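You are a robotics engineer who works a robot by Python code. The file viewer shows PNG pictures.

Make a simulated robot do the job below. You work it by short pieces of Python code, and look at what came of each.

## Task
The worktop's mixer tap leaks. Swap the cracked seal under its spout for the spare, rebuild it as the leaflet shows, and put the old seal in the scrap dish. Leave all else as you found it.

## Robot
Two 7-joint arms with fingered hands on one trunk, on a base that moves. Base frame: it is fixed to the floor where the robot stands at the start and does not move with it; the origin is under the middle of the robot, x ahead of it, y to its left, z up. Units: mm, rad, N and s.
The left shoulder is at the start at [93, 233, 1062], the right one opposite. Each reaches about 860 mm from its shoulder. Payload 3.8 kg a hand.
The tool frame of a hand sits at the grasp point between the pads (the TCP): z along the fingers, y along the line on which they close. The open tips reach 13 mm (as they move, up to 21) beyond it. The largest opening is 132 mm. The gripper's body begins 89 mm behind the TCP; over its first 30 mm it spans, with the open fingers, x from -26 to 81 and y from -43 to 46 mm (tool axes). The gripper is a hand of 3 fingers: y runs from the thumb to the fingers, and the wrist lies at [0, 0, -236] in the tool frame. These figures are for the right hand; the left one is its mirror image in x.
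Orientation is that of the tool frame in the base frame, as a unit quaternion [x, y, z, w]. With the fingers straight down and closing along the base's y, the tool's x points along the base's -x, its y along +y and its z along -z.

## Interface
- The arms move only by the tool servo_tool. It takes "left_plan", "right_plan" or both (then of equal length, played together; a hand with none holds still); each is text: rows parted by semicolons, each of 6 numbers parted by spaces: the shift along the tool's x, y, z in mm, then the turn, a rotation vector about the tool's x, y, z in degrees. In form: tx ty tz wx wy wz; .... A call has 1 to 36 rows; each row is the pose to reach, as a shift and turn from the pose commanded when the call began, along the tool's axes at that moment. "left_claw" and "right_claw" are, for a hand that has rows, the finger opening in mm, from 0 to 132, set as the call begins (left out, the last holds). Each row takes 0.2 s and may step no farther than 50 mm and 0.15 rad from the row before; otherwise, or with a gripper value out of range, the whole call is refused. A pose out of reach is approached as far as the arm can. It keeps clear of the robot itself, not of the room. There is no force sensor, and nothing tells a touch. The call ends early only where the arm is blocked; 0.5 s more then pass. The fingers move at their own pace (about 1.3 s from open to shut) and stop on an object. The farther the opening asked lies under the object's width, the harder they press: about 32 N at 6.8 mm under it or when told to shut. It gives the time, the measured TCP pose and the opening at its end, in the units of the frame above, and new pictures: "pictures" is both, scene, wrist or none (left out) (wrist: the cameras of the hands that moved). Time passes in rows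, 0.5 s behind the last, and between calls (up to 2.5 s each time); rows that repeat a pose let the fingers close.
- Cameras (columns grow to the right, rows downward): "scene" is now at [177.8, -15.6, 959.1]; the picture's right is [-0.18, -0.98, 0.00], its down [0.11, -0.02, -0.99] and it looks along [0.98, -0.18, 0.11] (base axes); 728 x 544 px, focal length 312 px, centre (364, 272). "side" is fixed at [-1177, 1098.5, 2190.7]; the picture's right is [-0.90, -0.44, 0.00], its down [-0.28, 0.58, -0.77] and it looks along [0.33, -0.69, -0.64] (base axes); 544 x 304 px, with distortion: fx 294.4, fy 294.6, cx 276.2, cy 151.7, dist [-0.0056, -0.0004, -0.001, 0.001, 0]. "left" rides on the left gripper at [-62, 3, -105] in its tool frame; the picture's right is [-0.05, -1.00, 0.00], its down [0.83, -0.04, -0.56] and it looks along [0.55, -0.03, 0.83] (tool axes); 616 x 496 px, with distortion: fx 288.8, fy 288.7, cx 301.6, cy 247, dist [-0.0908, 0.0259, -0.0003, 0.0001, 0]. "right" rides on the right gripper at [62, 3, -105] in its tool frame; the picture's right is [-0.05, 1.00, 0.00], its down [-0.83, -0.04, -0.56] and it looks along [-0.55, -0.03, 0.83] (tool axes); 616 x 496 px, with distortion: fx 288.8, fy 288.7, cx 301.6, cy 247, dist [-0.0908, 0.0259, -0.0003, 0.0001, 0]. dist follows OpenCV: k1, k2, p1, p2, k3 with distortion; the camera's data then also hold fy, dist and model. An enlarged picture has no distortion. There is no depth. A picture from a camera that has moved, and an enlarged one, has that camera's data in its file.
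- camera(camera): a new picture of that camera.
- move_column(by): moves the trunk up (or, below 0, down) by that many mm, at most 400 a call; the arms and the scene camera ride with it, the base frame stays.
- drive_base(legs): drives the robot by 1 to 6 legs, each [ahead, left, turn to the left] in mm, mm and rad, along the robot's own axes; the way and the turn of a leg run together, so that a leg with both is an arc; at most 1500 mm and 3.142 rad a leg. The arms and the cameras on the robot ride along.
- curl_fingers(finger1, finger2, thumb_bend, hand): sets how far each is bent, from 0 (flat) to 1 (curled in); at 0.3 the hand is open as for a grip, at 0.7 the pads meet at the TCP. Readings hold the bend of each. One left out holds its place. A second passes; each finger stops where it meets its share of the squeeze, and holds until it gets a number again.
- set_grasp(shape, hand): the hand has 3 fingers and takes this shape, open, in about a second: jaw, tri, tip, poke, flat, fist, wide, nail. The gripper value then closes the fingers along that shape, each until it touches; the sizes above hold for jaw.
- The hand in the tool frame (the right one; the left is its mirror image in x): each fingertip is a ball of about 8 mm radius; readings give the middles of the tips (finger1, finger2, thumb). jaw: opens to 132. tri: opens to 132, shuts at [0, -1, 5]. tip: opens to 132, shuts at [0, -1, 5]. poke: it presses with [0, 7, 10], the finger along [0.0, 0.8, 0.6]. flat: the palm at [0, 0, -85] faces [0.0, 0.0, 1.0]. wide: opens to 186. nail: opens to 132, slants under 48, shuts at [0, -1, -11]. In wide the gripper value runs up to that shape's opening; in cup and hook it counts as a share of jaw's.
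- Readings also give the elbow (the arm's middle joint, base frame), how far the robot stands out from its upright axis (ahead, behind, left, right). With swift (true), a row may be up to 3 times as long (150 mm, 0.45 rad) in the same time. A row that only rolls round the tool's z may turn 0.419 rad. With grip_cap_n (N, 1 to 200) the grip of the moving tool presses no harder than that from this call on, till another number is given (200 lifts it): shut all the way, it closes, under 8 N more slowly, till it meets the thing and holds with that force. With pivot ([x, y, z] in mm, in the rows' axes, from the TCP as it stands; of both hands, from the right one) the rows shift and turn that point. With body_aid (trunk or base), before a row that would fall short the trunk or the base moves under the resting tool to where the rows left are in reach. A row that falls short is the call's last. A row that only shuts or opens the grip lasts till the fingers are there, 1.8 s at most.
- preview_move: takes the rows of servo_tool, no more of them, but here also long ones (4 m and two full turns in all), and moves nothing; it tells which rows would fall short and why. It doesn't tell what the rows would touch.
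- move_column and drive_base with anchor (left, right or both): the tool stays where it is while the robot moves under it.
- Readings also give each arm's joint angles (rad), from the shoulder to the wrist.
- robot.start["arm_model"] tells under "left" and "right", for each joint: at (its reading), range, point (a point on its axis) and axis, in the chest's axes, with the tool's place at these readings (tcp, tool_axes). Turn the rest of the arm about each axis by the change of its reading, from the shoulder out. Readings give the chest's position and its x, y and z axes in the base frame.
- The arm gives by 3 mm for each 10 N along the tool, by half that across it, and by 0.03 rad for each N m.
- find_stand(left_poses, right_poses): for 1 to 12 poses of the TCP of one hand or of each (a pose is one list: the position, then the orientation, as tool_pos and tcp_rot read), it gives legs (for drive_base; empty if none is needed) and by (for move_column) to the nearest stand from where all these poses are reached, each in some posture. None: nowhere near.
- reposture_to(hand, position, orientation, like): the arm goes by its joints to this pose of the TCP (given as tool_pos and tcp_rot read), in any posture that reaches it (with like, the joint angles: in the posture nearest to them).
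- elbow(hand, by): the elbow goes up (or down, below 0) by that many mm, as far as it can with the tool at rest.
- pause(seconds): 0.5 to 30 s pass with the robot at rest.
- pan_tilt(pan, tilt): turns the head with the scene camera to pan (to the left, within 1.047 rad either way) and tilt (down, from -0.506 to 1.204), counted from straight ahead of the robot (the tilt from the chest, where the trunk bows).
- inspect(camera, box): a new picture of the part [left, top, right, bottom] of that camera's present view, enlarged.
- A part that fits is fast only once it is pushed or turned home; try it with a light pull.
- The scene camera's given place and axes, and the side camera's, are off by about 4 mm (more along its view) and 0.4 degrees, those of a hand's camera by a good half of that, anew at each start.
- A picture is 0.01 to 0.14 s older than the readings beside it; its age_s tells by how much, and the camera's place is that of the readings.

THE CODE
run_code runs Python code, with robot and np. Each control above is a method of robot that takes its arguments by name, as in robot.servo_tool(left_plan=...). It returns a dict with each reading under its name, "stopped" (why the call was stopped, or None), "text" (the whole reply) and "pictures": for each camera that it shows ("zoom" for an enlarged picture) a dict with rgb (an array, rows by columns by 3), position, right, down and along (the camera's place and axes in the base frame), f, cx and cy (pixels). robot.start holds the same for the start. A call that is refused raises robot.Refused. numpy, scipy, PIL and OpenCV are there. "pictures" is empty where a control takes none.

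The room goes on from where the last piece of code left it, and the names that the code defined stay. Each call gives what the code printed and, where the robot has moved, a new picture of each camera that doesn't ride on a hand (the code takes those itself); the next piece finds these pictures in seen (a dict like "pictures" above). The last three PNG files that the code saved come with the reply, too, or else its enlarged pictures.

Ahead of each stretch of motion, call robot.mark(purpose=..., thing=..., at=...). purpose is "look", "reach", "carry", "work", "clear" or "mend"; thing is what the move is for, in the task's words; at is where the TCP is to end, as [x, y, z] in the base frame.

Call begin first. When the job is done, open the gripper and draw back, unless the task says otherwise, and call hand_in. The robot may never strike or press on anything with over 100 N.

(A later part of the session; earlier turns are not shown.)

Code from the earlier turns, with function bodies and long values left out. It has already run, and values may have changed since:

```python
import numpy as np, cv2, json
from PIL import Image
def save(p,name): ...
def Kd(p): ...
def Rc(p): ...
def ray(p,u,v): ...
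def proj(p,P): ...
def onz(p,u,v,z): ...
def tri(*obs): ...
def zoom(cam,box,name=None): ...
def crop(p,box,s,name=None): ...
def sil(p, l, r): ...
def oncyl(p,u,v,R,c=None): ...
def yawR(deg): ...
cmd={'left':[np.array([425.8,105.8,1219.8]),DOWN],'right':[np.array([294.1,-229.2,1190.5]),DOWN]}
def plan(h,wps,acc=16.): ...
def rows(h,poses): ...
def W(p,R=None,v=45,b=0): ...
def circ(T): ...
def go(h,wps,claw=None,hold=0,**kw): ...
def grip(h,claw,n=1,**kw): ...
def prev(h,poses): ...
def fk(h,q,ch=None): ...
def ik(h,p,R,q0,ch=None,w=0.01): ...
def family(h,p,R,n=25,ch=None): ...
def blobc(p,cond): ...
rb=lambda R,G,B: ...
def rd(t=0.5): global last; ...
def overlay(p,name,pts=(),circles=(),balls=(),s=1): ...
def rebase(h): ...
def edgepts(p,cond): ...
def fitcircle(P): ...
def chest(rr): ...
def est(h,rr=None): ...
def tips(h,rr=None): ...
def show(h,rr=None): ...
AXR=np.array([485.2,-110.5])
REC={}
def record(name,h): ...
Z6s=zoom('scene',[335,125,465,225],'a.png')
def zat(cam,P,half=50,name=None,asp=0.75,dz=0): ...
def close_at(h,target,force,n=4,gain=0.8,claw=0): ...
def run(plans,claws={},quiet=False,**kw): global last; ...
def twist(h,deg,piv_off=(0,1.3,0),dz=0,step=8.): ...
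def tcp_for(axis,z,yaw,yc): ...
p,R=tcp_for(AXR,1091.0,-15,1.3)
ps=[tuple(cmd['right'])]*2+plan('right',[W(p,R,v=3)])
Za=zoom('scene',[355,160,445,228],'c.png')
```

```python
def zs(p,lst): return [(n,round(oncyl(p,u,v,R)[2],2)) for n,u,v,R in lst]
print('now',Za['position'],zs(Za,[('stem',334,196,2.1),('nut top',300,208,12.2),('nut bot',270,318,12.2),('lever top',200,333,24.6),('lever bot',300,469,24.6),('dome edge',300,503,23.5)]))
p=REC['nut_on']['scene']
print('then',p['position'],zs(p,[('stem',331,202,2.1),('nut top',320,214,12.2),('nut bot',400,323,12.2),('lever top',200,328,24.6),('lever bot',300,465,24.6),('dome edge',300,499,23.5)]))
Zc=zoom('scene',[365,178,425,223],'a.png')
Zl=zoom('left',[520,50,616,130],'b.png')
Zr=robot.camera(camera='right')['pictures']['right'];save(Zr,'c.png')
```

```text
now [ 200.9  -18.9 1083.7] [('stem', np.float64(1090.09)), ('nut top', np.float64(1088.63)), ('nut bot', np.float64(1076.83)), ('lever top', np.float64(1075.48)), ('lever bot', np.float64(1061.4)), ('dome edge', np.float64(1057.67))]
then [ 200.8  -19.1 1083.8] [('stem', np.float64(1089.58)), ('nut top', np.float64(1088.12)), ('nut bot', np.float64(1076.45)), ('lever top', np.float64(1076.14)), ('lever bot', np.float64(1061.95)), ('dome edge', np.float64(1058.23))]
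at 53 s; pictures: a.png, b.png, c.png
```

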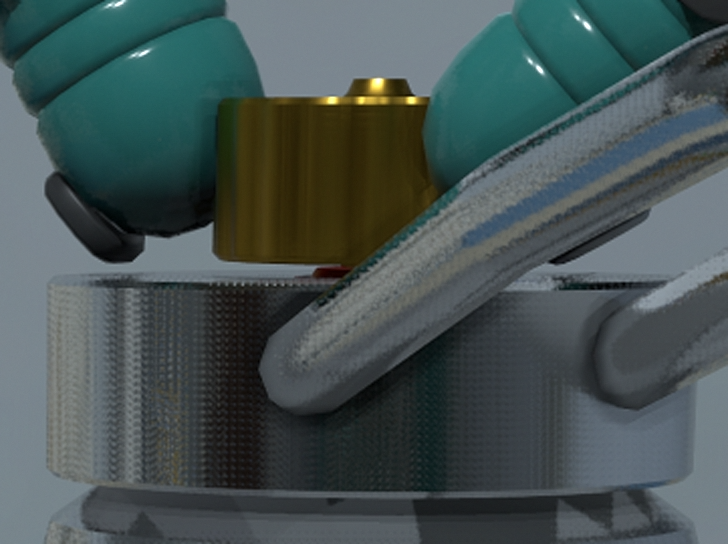

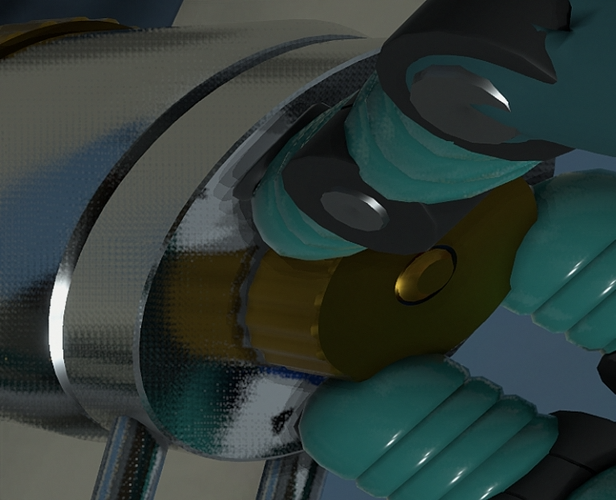

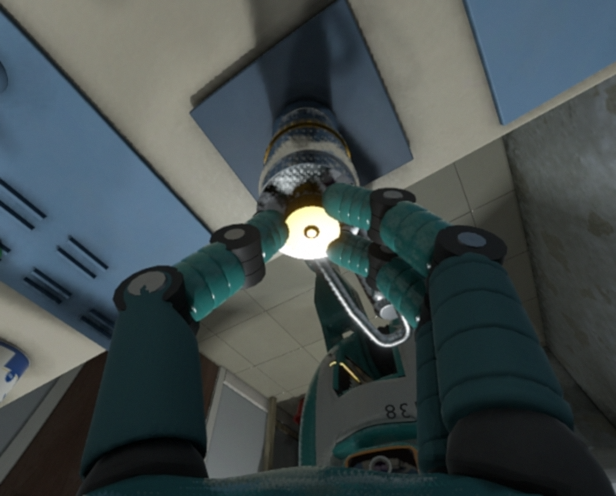

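```python
Q1=zoom('right',[280,205,340,255]);Q1b=zoom('right',[301,224,323,242])
run({'right':twist('right',52.5,step=18,dz=0)})
Q2=zoom('right',[280,205,340,255]);Q2b=zoom('right',[301,224,323,242])
def gam(p,g=0.6): return (255*(p['rgb']/255.)**g).astype(np.uint8)
Image.fromarray(np.hstack([gam(Q1),gam(Q2)])).save('a.png')
Image.fromarray(np.hstack([gam(Q1b),gam(Q2b)])).save('b.png')
Za=zoom('scene',[355,160,445,228],'c.png')
```

```text
right t 54.3 stop None cmd [ 484.7 -109.3 1092.1] FK [ 486.11 -109.4  1093.01] FK-cmd [ 1.41 -0.1   0.91] read-FK [-1.51  1.1  -0.61] rot err [-0.15 -0.17 -0.06] open 15.5
   tips [[11.7, 14.1, 5.3], [-12.3, 15.3, 5.5], [0.0, -16.3, 3.4]] centre [ 485.82 -111.18 1088.29] R 9.8 q [1.822, 0.866, -1.204, 1.531, -1.349, 1.735, -0.876] chest [-10.3, 0.0, 1178.9]
at 54 s; pictures: scene, side, a.png, b.png, c.png
```

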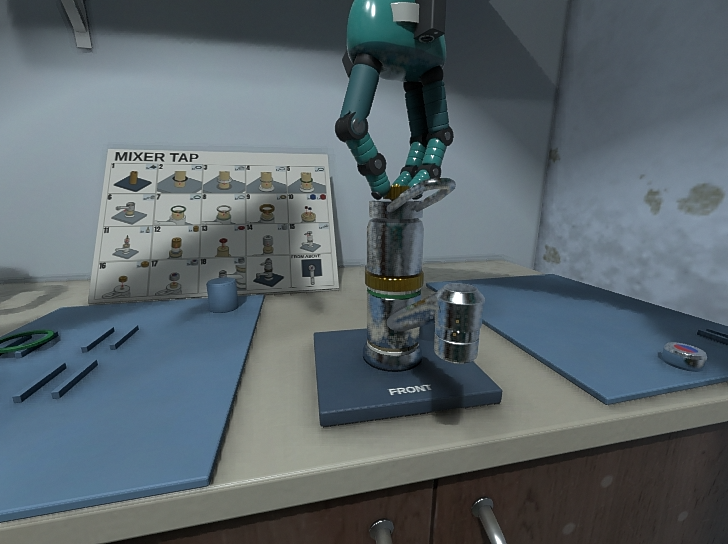

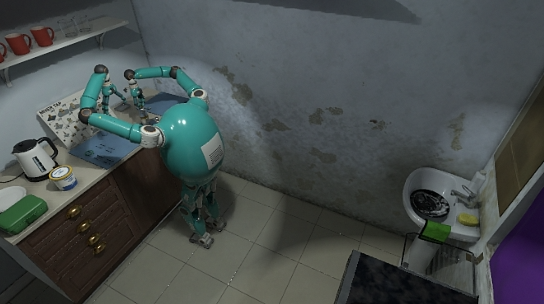

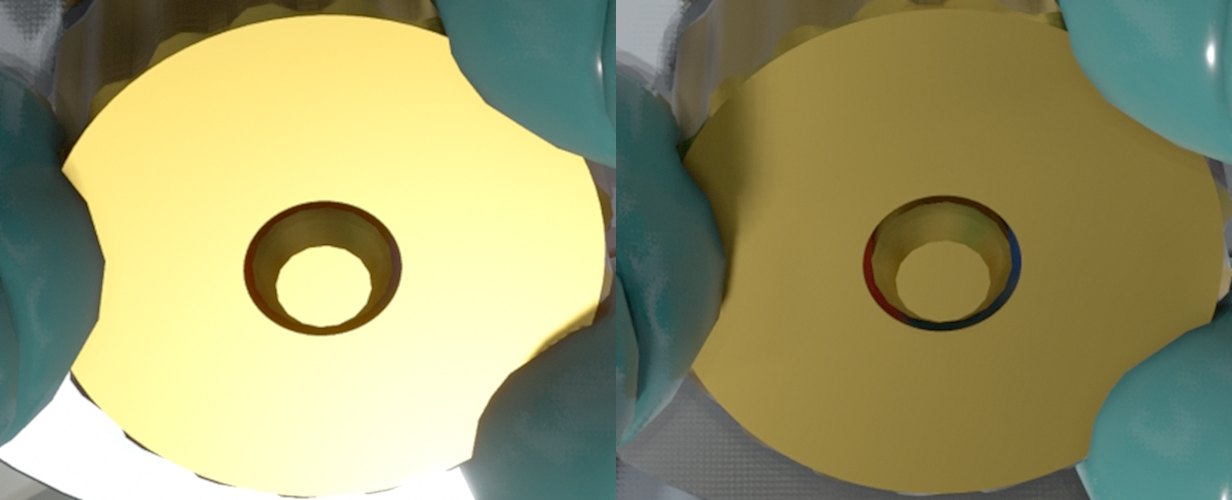

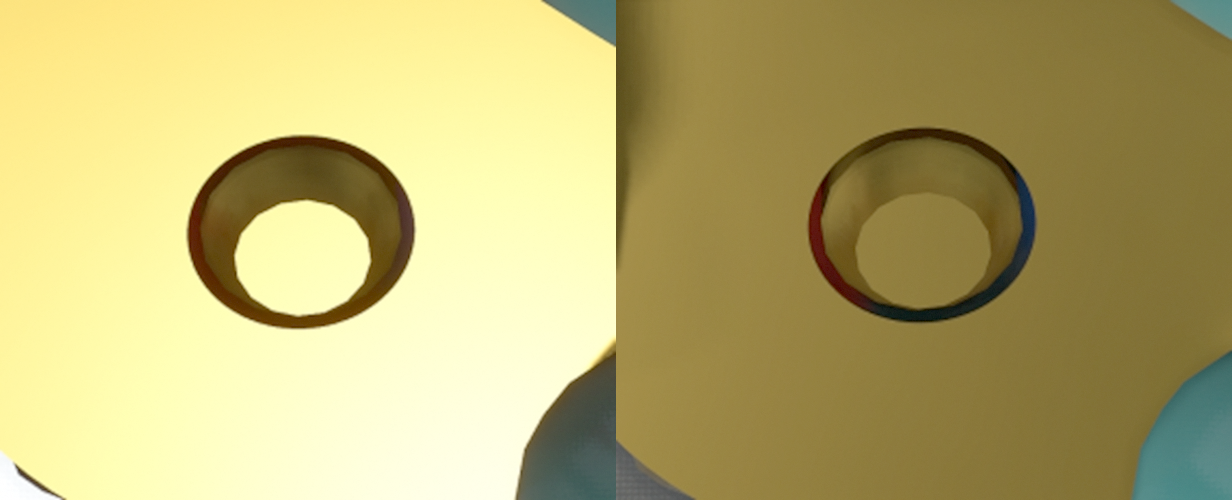

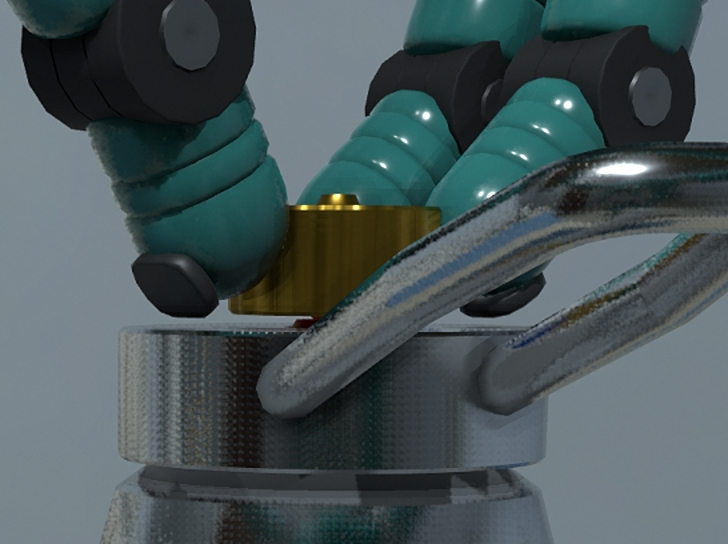

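```python
robot.mark(purpose='mend',thing='brass nut on the lever',at=[485,-112,1092])
run({'right':twist('right',-217.5,step=22,dz=-0.3)})
Za=zoom('scene',[355,160,445,228],'a.png')
robot.mark(purpose='work',thing='brass nut on the lever',at=[485,-112,1098])
p0,R0_=cmd['right']
run({'right':[(p0,R0_)]*2+[(p0+[0,0,k],R0_) for k in (2,4,6)]},{'right':0},grip_cap_n=32)
Zb=zoom('scene',[355,160,445,228],'b.png')
Zc=zoom('right',[205,170,405,330],'c.png')
```

```text
right t 56.9 stop None cmd [ 484.86 -111.76 1091.8 ] FK [ 485.31 -112.37 1092.21] FK-cmd [ 0.45 -0.61  0.41] read-FK [ 0.49  0.37 -1.21] rot err [-0.01  0.01 -0.22] open 15.6
   tips [[11.7, 14.1, 5.3], [-12.3, 15.3, 5.5], [0.0, -16.3, 3.4]] centre [ 486.64 -111.15 1087.48] R 9.8 q [2.042, 0.913, -1.559, 1.538, -1.15, 1.524, 2.848] chest [-10.8, 0.1, 1179.2]
right t 58.4 stop None cmd [ 484.86 -111.76 1097.8 ] FK [ 483.9  -112.02 1093.  ] FK-cmd [-0.96 -0.26 -4.8 ] read-FK [-0.   -0.38 -0.3 ] rot err [-0.07  0.14 -0.09] open 14.7
   tips [[11.7, 14.1, 5.3], [-12.3, 15.3, 5.5], [0.0, -16.3, 3.4]] centre [ 485.21 -110.8  1088.26] R 9.8 q [2.044, 0.911, -1.557, 1.536, -1.148, 1.529, 2.847] chest [-11.5, -0.2, 1179.0]
at 58 s; pictures: scene, side, a.png, b.png, c.png
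```

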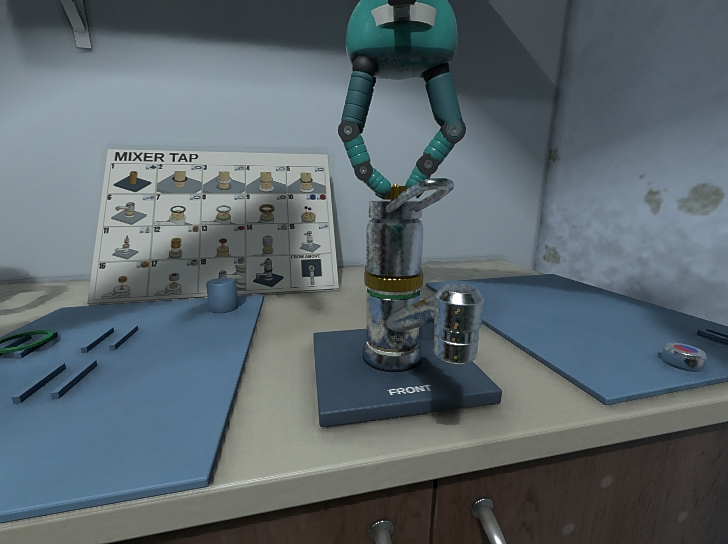

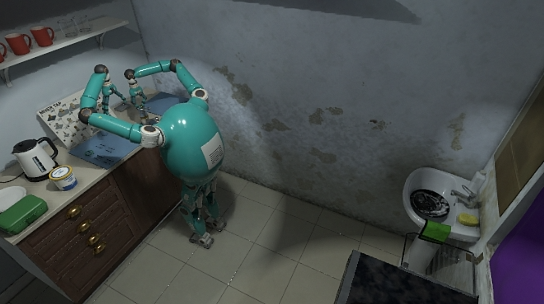

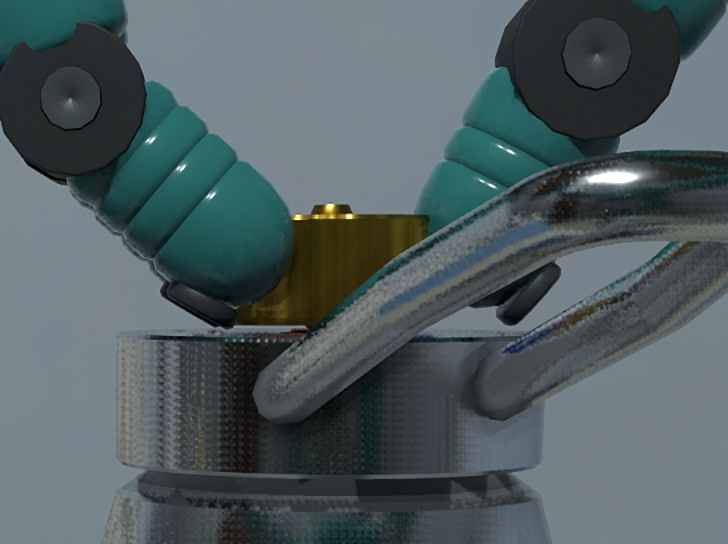

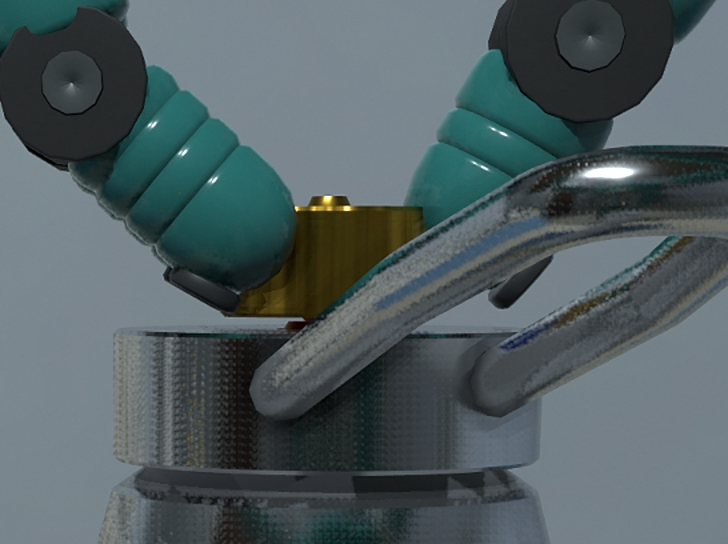

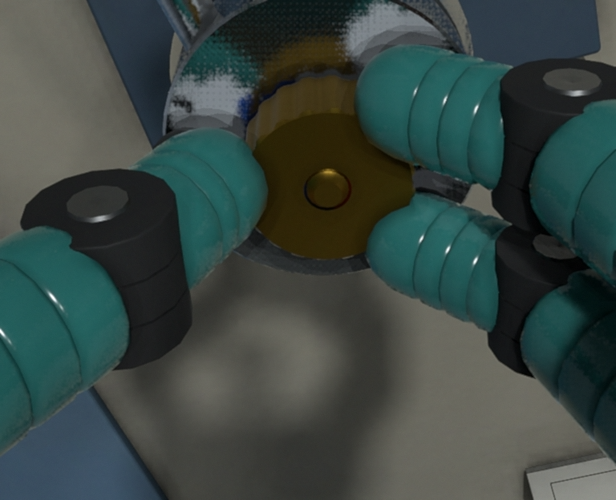

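```python
def rectify(p,c=(484,-107),yr=(-40,40),zr=(1050,1098),s=8,plane=0):
    # view on the vertical plane through c, square to the camera's bearing
    c=np.array(c,float);d=c-p['position'][:2];d/=np.linalg.norm(d);e=np.array([d[1],-d[0]])
    a=np.arange(yr[0],yr[1],1/s);z=np.arange(zr[1],zr[0],-1/s);A,Zz=np.meshgrid(a,z)
    P=np.c_[c[0]-plane*d[0]+A.ravel()*e[0],c[1]-plane*d[1]+A.ravel()*e[1],Zz.ravel()]
    K,dd=Kd(p);Q=(P-p['position'])@Rc(p);u=Q[:,0]/Q[:,2]*K[0,0]+K[0,2];v=Q[:,1]/Q[:,2]*K[1,1]+K[1,2]
    return cv2.remap(p['rgb'],u.reshape(A.shape).astype(np.float32),v.reshape(A.shape).astype(np.float32),cv2.INTER_CUBIC)
def strip(ps,name,zr=(1050,1098),s=12,yr=(-30,2),**kw):
    ims=[rectify(p,yr=yr,zr=zr,s=s,**kw) for p in ps];im=np.hstack(ims).copy()
    im=(255*(im/255.)**0.75).astype(np.uint8)
    for z in range(int(zr[0]),int(zr[1])):
        v=int((zr[1]-z)*s)
        if z%5==0 and 0<=v<im.shape[0]:
            im[v,::6]=(255,0,0);cv2.putText(im,str(z),(2,v-2),0,0.4,(255,255,0))
    Image.fromarray(im).save(name)
strip([Z6s,REC['nut_on']['scene'],REC['lever_on']['scene'],Za,Zb],'a.png',s=10,yr=(-29,1))
```

```text
at 58 s; pictures: a.png
```

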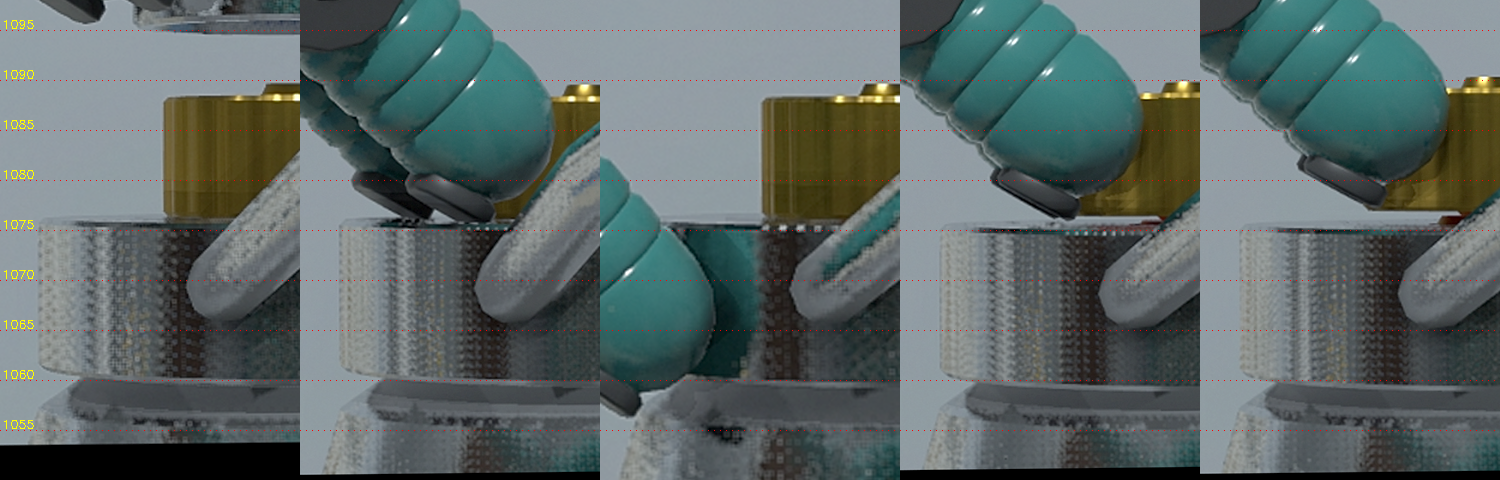

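```python
def unwrap(p,c,R,ang,zr,s=10):
    z=np.arange(zr[1],zr[0],-1/s);A,Zz=np.meshgrid(np.radians(ang),z)
    P=np.c_[c[0]+R*np.cos(A.ravel()),c[1]+R*np.sin(A.ravel()),Zz.ravel()]
    uv=proj(p,P);return cv2.remap(p['rgb'],uv[:,0].reshape(A.shape).astype(np.float32),uv[:,1].reshape(A.shape).astype(np.float32),cv2.INTER_CUBIC)
Zn=zoom('right',[280,200,340,250])
def topfit(p,z):
    im=p['rgb'].astype(int);m=((im[...,0]>1.25*im[...,1]*0.9)&(im[...,2]<0.45*im[...,0])).astype(np.uint8);return m
def topview(p,c,z,half=15,s=20,g=0.6):
    a=np.arange(-half,half,1/s);X,Y=np.meshgrid(a,a)
    P=np.c_[c[0]-Y.ravel(),c[1]-X.ravel(),np.full(X.size,z)];uv=proj(p,P)
    im=cv2.remap(p['rgb'],uv[:,0].reshape(X.shape).astype(np.float32),uv[:,1].reshape(X.shape).astype(np.float32),cv2.INTER_CUBIC)
    return (255*(im/255.)**g).astype(np.uint8)
c1=onz(Zc,327,188,1089);print(c1)
c2=onz(REC['nut_on']['img'],325,187,1088.5);c3=onz(REC['lever_on']['img'],317,311,1088.5)
Image.fromarray(np.hstack([topview(REC['nut_on']['img'],c2,1088.5,s=16),topview(REC['lever_on']['img'],c3,1088.5,s=16),topview(Zn,c1,1089,s=16)])).save('a.png')
ims=[rectify(p,yr=(-14,14),zr=(1076,1090),s=25) for p in (Z6s,REC['nut_on']['scene'],REC['lever_on']['scene'],Za,Zb)]
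Image.fromarray(np.clip(np.vstack([i[40:200] for i in ims]).astype(float)*2.2,0,255).astype(np.uint8)).save('b.png')
```

```text
[ 486.5  -108.87 1089.  ]
at 58 s; pictures: a.png, b.png
```

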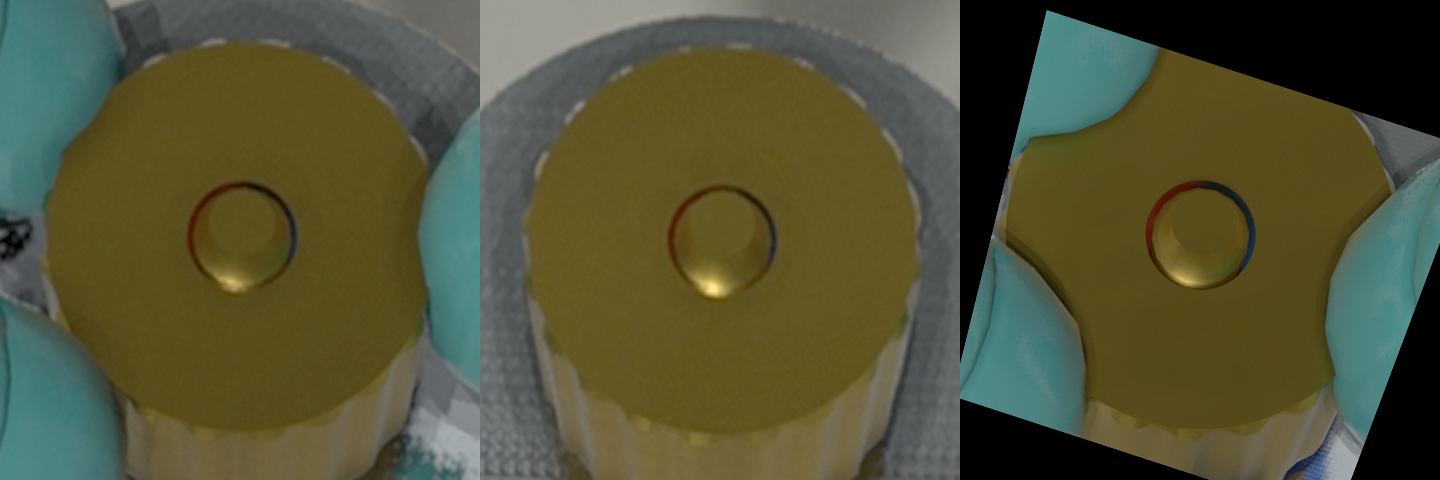

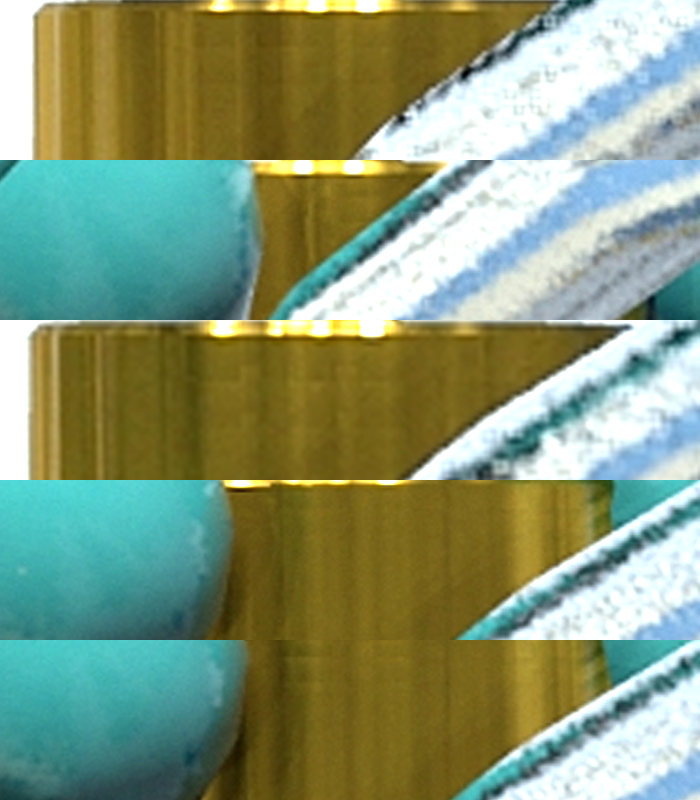

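```python
robot.mark(purpose='mend',thing='cartridge, through its nut',at=[485,-112,1090])
ps=twist('right',-4,dz=-5.5,step=2)
p0,R0_=ps[-1]
ps+=[(p0+[0,0,-k],R0_) for k in (2,4,5,5)]
run({'right':ps})
Za=zoom('scene',[355,160,445,228],'a.png')
Q1=zoom('right',[280,200,340,250],'b.png')
strip([Z6s,Zb,Za],'c.png',s=10,yr=(-29,15))
```

```text
right t 59.8 stop None cmd [ 484.78 -111.73 1087.3 ] FK [ 484.86 -113.2  1090.32] FK-cmd [ 0.09 -1.47  3.02] read-FK [0.44 0.8  0.18] rot err [ 0.22 -0.23 -0.11] open 14.9
   tips [[11.7, 14.1, 5.3], [-12.3, 15.3, 5.5], [0.4, -14.8, 3.2]] centre [ 486.53 -111.24 1085.68] R 9.2 q [2.042, 0.915, -1.564, 1.539, -1.15, 1.515, 2.913] chest [-12.5, -0.5, 1178.0]
at 60 s; pictures: scene, side, a.png, b.png, c.png
```

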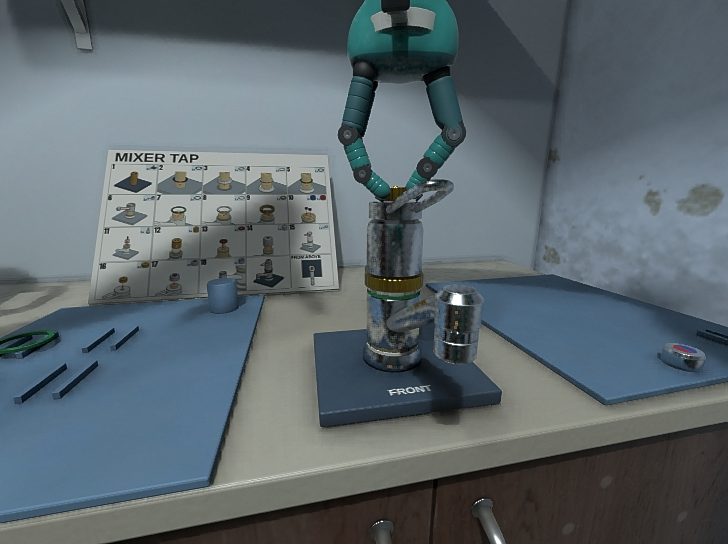

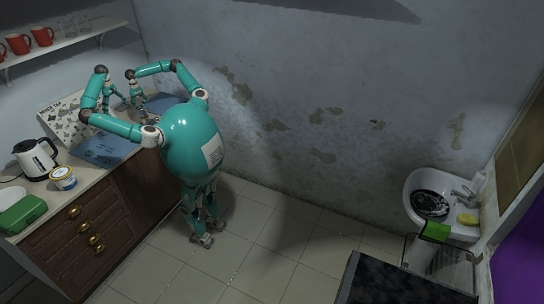

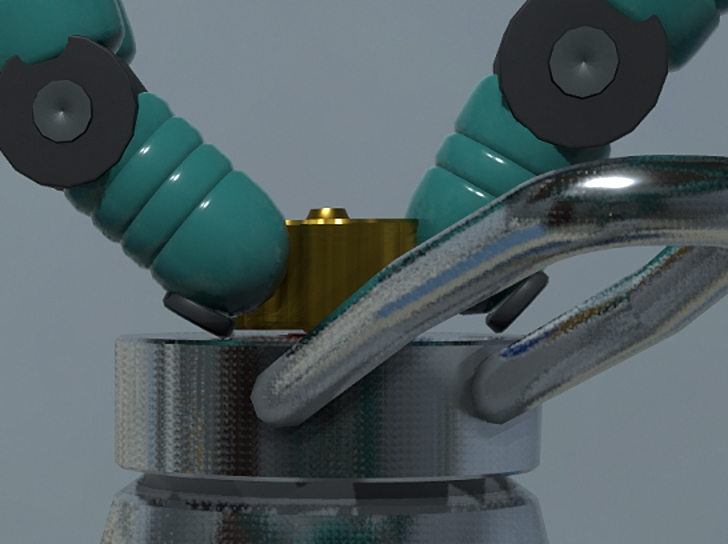

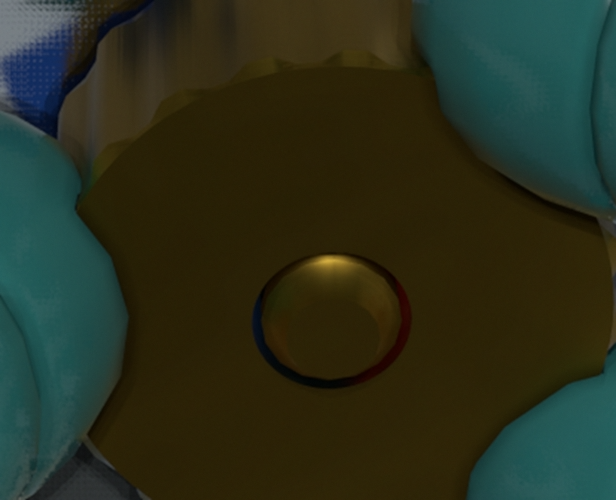

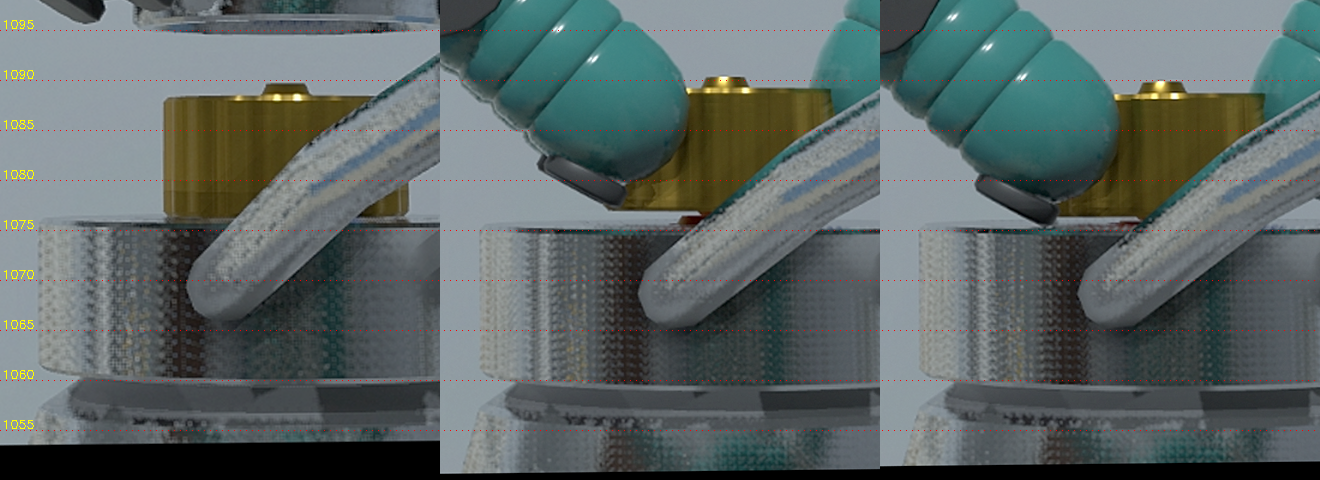

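```python
robot.mark(purpose='work',thing='brass nut on the lever',at=[485,-112,1091])
p0,R0_=cmd['right'];cmdsave=[p0.copy(),R0_]
cmd['right']=[p0+[0,0,2.7],R0_];ps=[tuple(cmd['right'])]+twist('right',78.75,step=14);cmd['right']=cmdsave
run({'right':ps})
Za=zoom('scene',[355,160,445,228],'a.png')
Q2=zoom('right',[280,200,340,250])
Image.fromarray(np.hstack([gam(Q1,0.5),gam(Q2,0.5)])).save('b.png')
```

```text
right t 61.6 stop None cmd [ 486.32 -111.15 1090.  ] FK [ 485.98 -111.75 1089.89] FK-cmd [-0.34 -0.59 -0.11] read-FK [1.02 0.55 1.41] rot err [-0.16  0.11  0.4 ] open 15.0
   tips [[11.7, 14.1, 5.3], [-12.3, 15.3, 5.5], [0.4, -14.8, 3.2]] centre [ 484.37 -109.79 1085.22] R 9.2 q [1.937, 0.895, -1.4, 1.524, -1.241, 1.618, 1.564] chest [-12.2, -0.4, 1177.9]
at 62 s; pictures: scene, side, a.png, b.png
```

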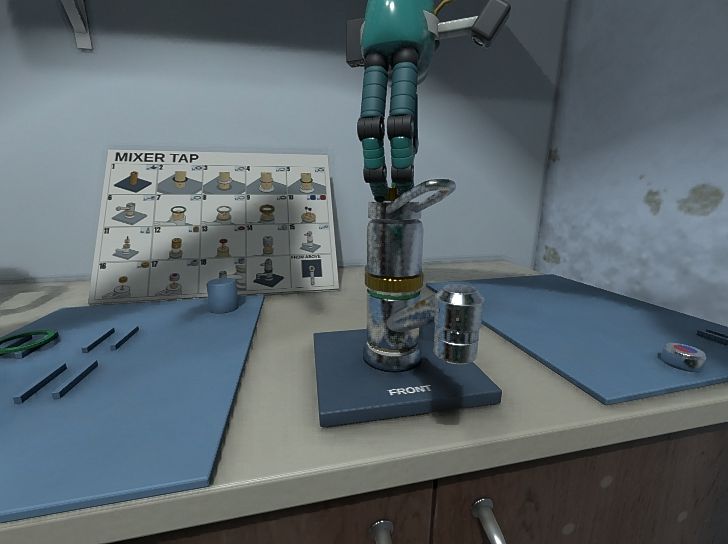

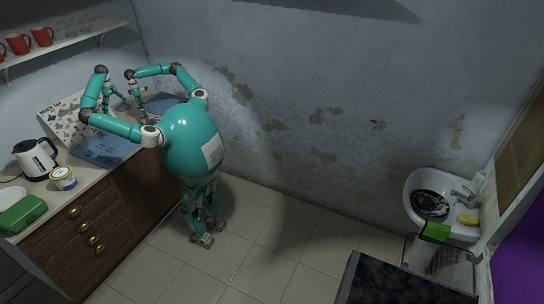

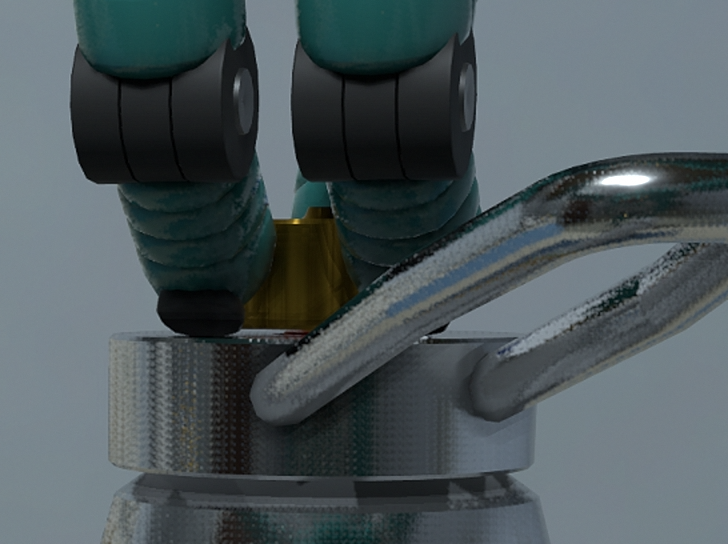

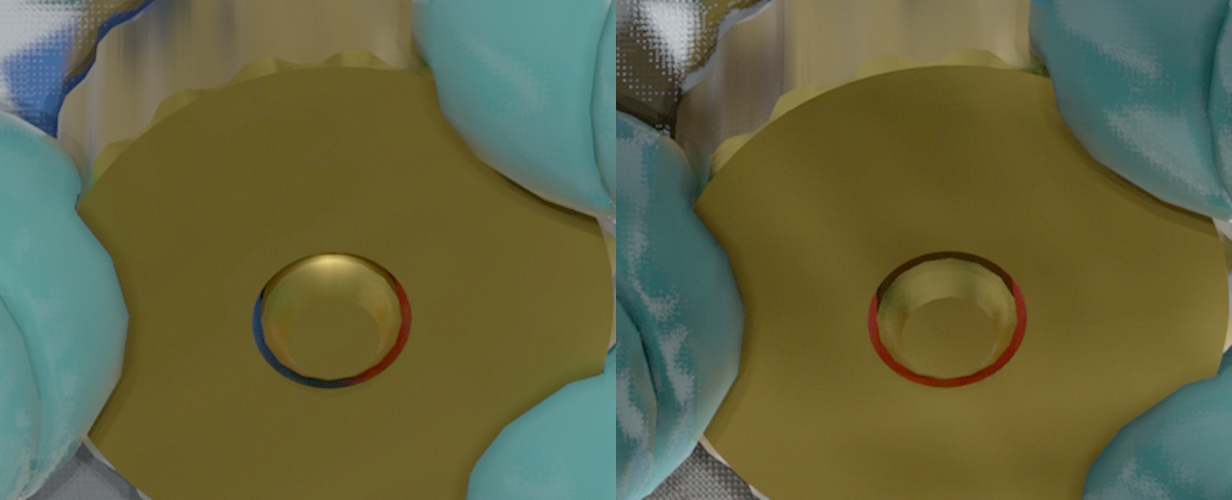

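```python
p0,R0_=cmd['right'];cmdsave=[p0.copy(),R0_]
ps=[(p0+[0,0,k],R0_) for k in (3,6,8.5)]
cmd['right']=[ps[-1][0],R0_];ps+=twist('right',56.25,step=14);cmd['right']=cmdsave
run({'right':ps})
Za=zoom('scene',[355,160,445,228],'a.png')
Q3=zoom('right',[280,200,340,250])
Image.fromarray(np.hstack([gam(Q2,0.5),gam(Q3,0.5)])).save('b.png')
```

```text
right t 63.7 stop None cmd [ 486.37 -109.93 1098.5 ] FK [ 485.85 -109.18 1101.52] FK-cmd [-0.51  0.75  3.02] read-FK [-0.05 -0.02  0.68] rot err [ 0.25 -0.22  0.52] open 0.0
   tips [[12.3, 2.3, 5.3], [-11.8, 3.4, 5.6], [0.3, 2.2, -0.6]] centre [ 380.24 -168.16 1098.07] R 110.8 q [1.902, 0.885, -1.307, 1.513, -1.276, 1.679, 0.595] chest [-12.2, -0.2, 1177.8]
at 64 s; pictures: scene, side, a.png, b.png
```

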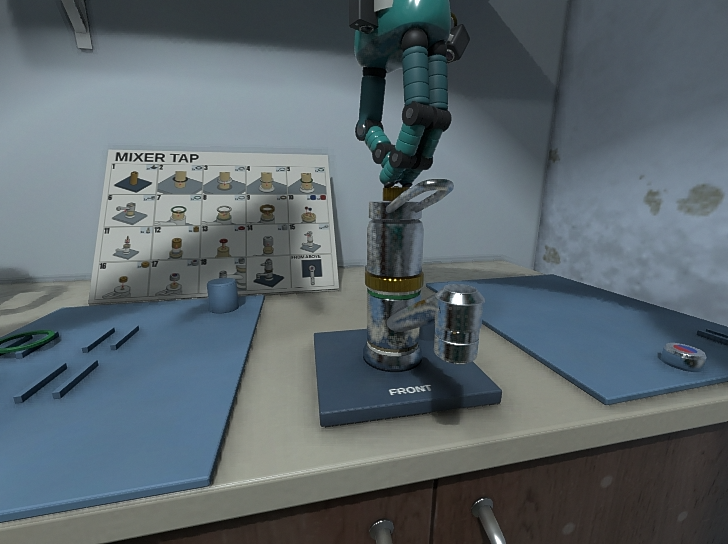

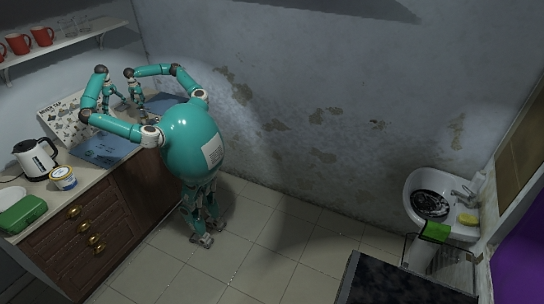

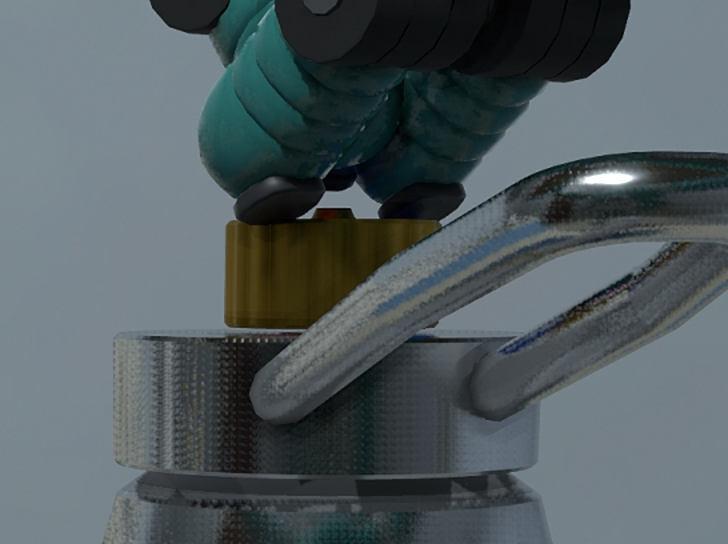

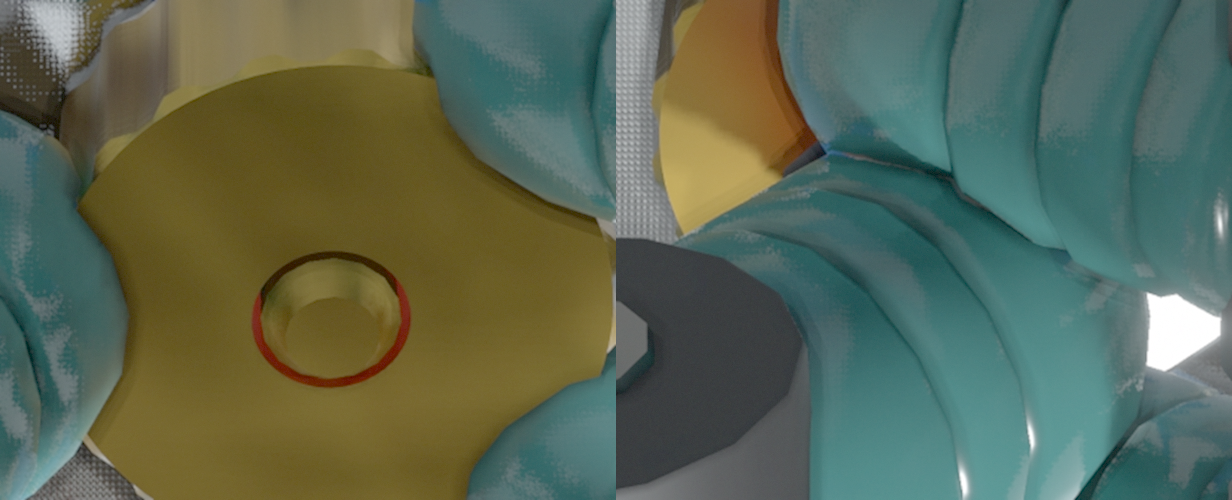

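```python
robot.mark(purpose='mend',thing='brass nut on the lever',at=[485,-112,1091])
p0,R0_=cmd['right']
ps=[(p0+[0,0,5],R0_)]
cmdsave=[p0.copy(),R0_];cmd['right']=[ps[-1][0],R0_];ps+=twist('right',-130,step=22);cmd['right']=cmdsave
run({'right':ps},{'right':29},quiet=True)
p,R=tcp_for(AXR,1091.0,-15,1.3)
go('right',[W(p,R,v=4)])
Q4=zoom('right',[280,200,340,250])
grip('right',0,grip_cap_n=32)
Za=zoom('scene',[355,160,445,228],'a.png')
Q5=zoom('right',[280,200,340,250])
Image.fromarray(np.hstack([gam(Q4,0.5),gam(Q5,0.5)])).save('b.png')
```

```text
right t 66.6 stop None cmd [ 484.86 -111.76 1091.  ] FK [ 483.91 -111.81 1091.05] FK-cmd [-0.95 -0.05  0.05] read-FK [-0.11  0.11 -0.55] rot err [-0.12  0.05  0.13] open 28.9
   tips [[12.8, 21.9, 4.6], [-11.4, 22.5, 4.7], [0.5, -24.1, 4.0]] centre [ 483.91 -111.16 1086.6 ] R 16.7 q [2.044, 0.909, -1.562, 1.536, -1.148, 1.524, 2.843] chest [-12.0, -0.4, 1178.0]
right t 67.7 stop None cmd [ 484.86 -111.76 1091.  ] FK [ 484.29 -112.11 1091.64] FK-cmd [-0.57 -0.35  0.64] read-FK [-0.39  0.41 -1.24] rot err [-0.11  0.06  0.13] open 15.8
   tips [[11.9, 14.2, 3.9], [-11.9, 17.2, 5.0], [0.0, -15.8, 4.0]] centre [ 486.5  -110.39 1087.33] R 10.1 q [2.044, 0.909, -1.562, 1.536, -1.148, 1.524, 2.843] chest [-11.6, -0.7, 1178.7]
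at 68 s; pictures: scene, side, a.png, b.png
```

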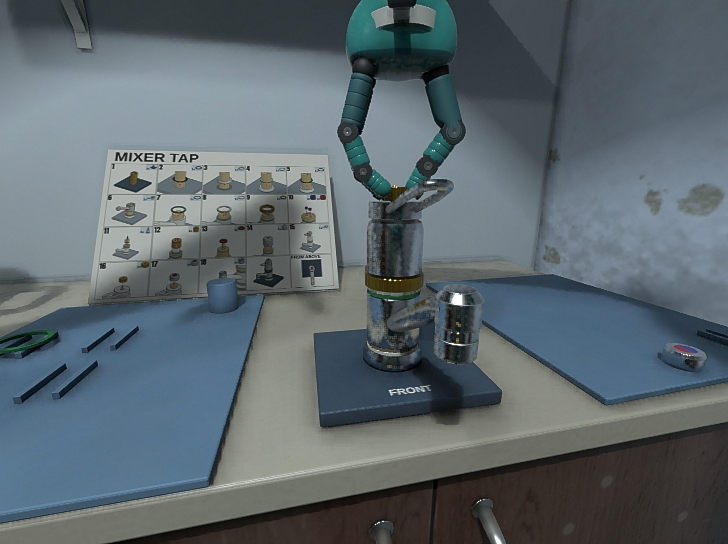

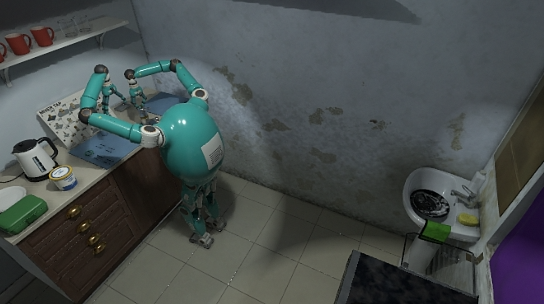

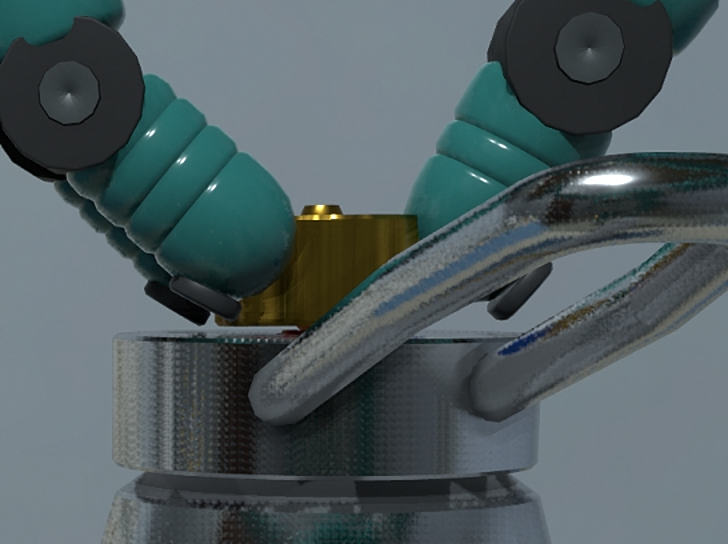

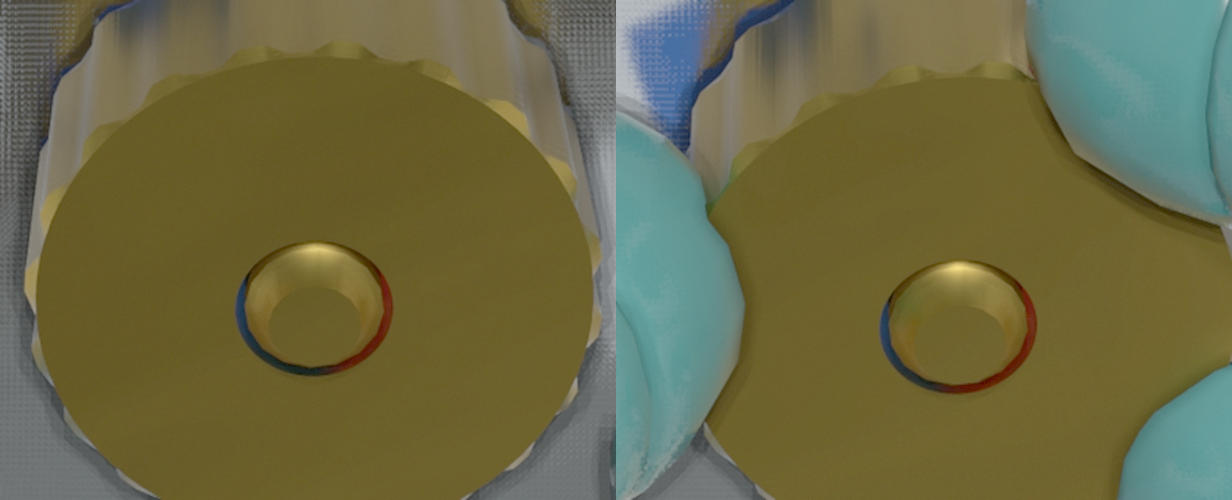

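```python
robot.mark(purpose='work',thing='brass nut on the lever',at=[485,-116,1091])
p0,R0_=cmd['right'];cmdsave=[p0.copy(),R0_]
ps=[(p0+[0,-k,0],R0_) for k in (2,4)]
cmd['right']=[ps[-1][0],R0_];ps+=twist('right',56.25,step=12);cmd['right']=cmdsave
run({'right':ps})
Za=zoom('scene',[355,160,445,228],'a.png')
Q6=zoom('right',[280,200,340,250])
Image.fromarray(np.hstack([gam(Q5,0.5),gam(Q6,0.5)])).save('b.png')
```

```text
right t 69.8 stop None cmd [ 486.06 -115.48 1091.  ] FK [ 485.15 -116.46 1092.02] FK-cmd [-0.91 -0.99  1.02] read-FK [ 0.15  0.86 -1.42] rot err [0.01 0.04 0.18] open 15.4
   tips [[11.7, 11.4, 4.0], [-11.9, 17.2, 5.0], [0.6, -14.5, 3.0]] centre [ 485.84 -112.67 1088.02] R 9.3 q [1.962, 0.915, -1.44, 1.536, -1.216, 1.593, 1.878] chest [-12.0, -0.3, 1178.7]
at 70 s; pictures: scene, side, a.png, b.png
```

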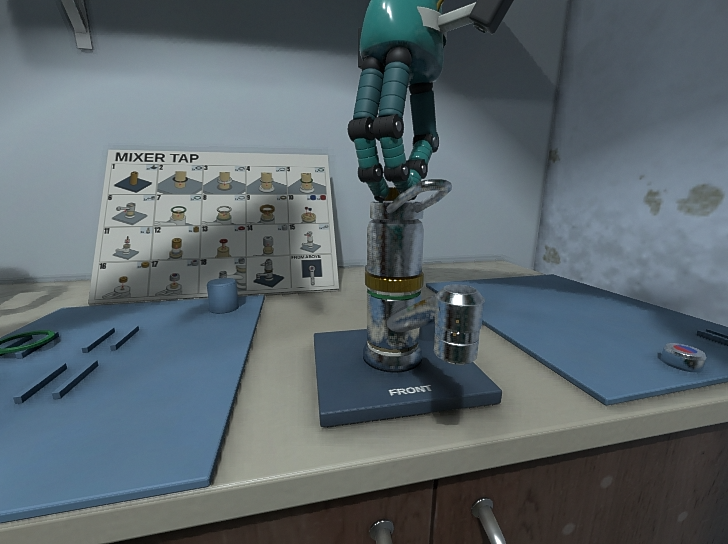

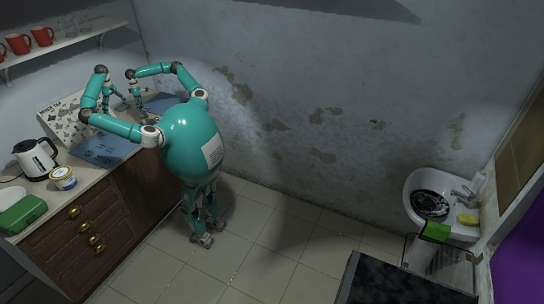

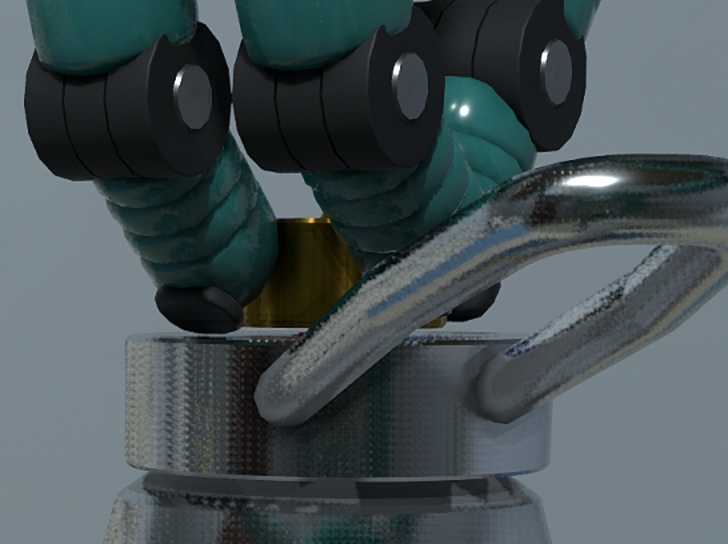

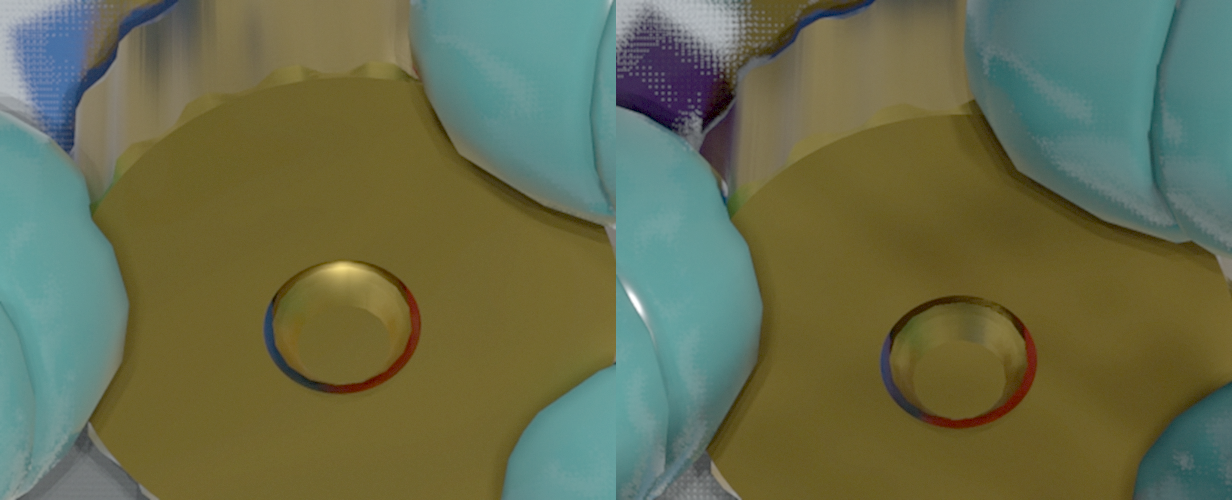

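```python
def polar(p,uv,z,r0,r1,s=60):
    c=onz(p,uv[0],uv[1],z);ang=np.radians(np.arange(0,360,0.25));rr=np.arange(r0,r1,1/s);A,Rr=np.meshgrid(ang,rr)
    d=c[:2]-p['position'][:2];a0=np.arctan2(d[1],d[0])
    P=np.c_[c[0]+Rr.ravel()*np.cos(A.ravel()+a0),c[1]+Rr.ravel()*np.sin(A.ravel()+a0),np.full(A.size,z)];uv=proj(p,P)
    im=cv2.remap(p['rgb'],uv[:,0].reshape(A.shape).astype(np.float32),uv[:,1].reshape(A.shape).astype(np.float32),cv2.INTER_CUBIC)
    return (255*(im/255.)**0.45).astype(np.uint8)
ims=[]
for p,uv in ((Q1,(332,320)),(Q2,(331,319)),(Q4,(314,308)),(Q5,(342,326)),(Q6,(343,361))):
    ims+= [polar(p,uv,1088.5,2.3,3.6,s=70),polar(p,uv,1088.5,11.3,12.8,s=25),np.full((6,1440,3),255,np.uint8)]
Image.fromarray(np.vstack(ims)).save('a.png')
```

```text
at 70 s; pictures: a.png
```

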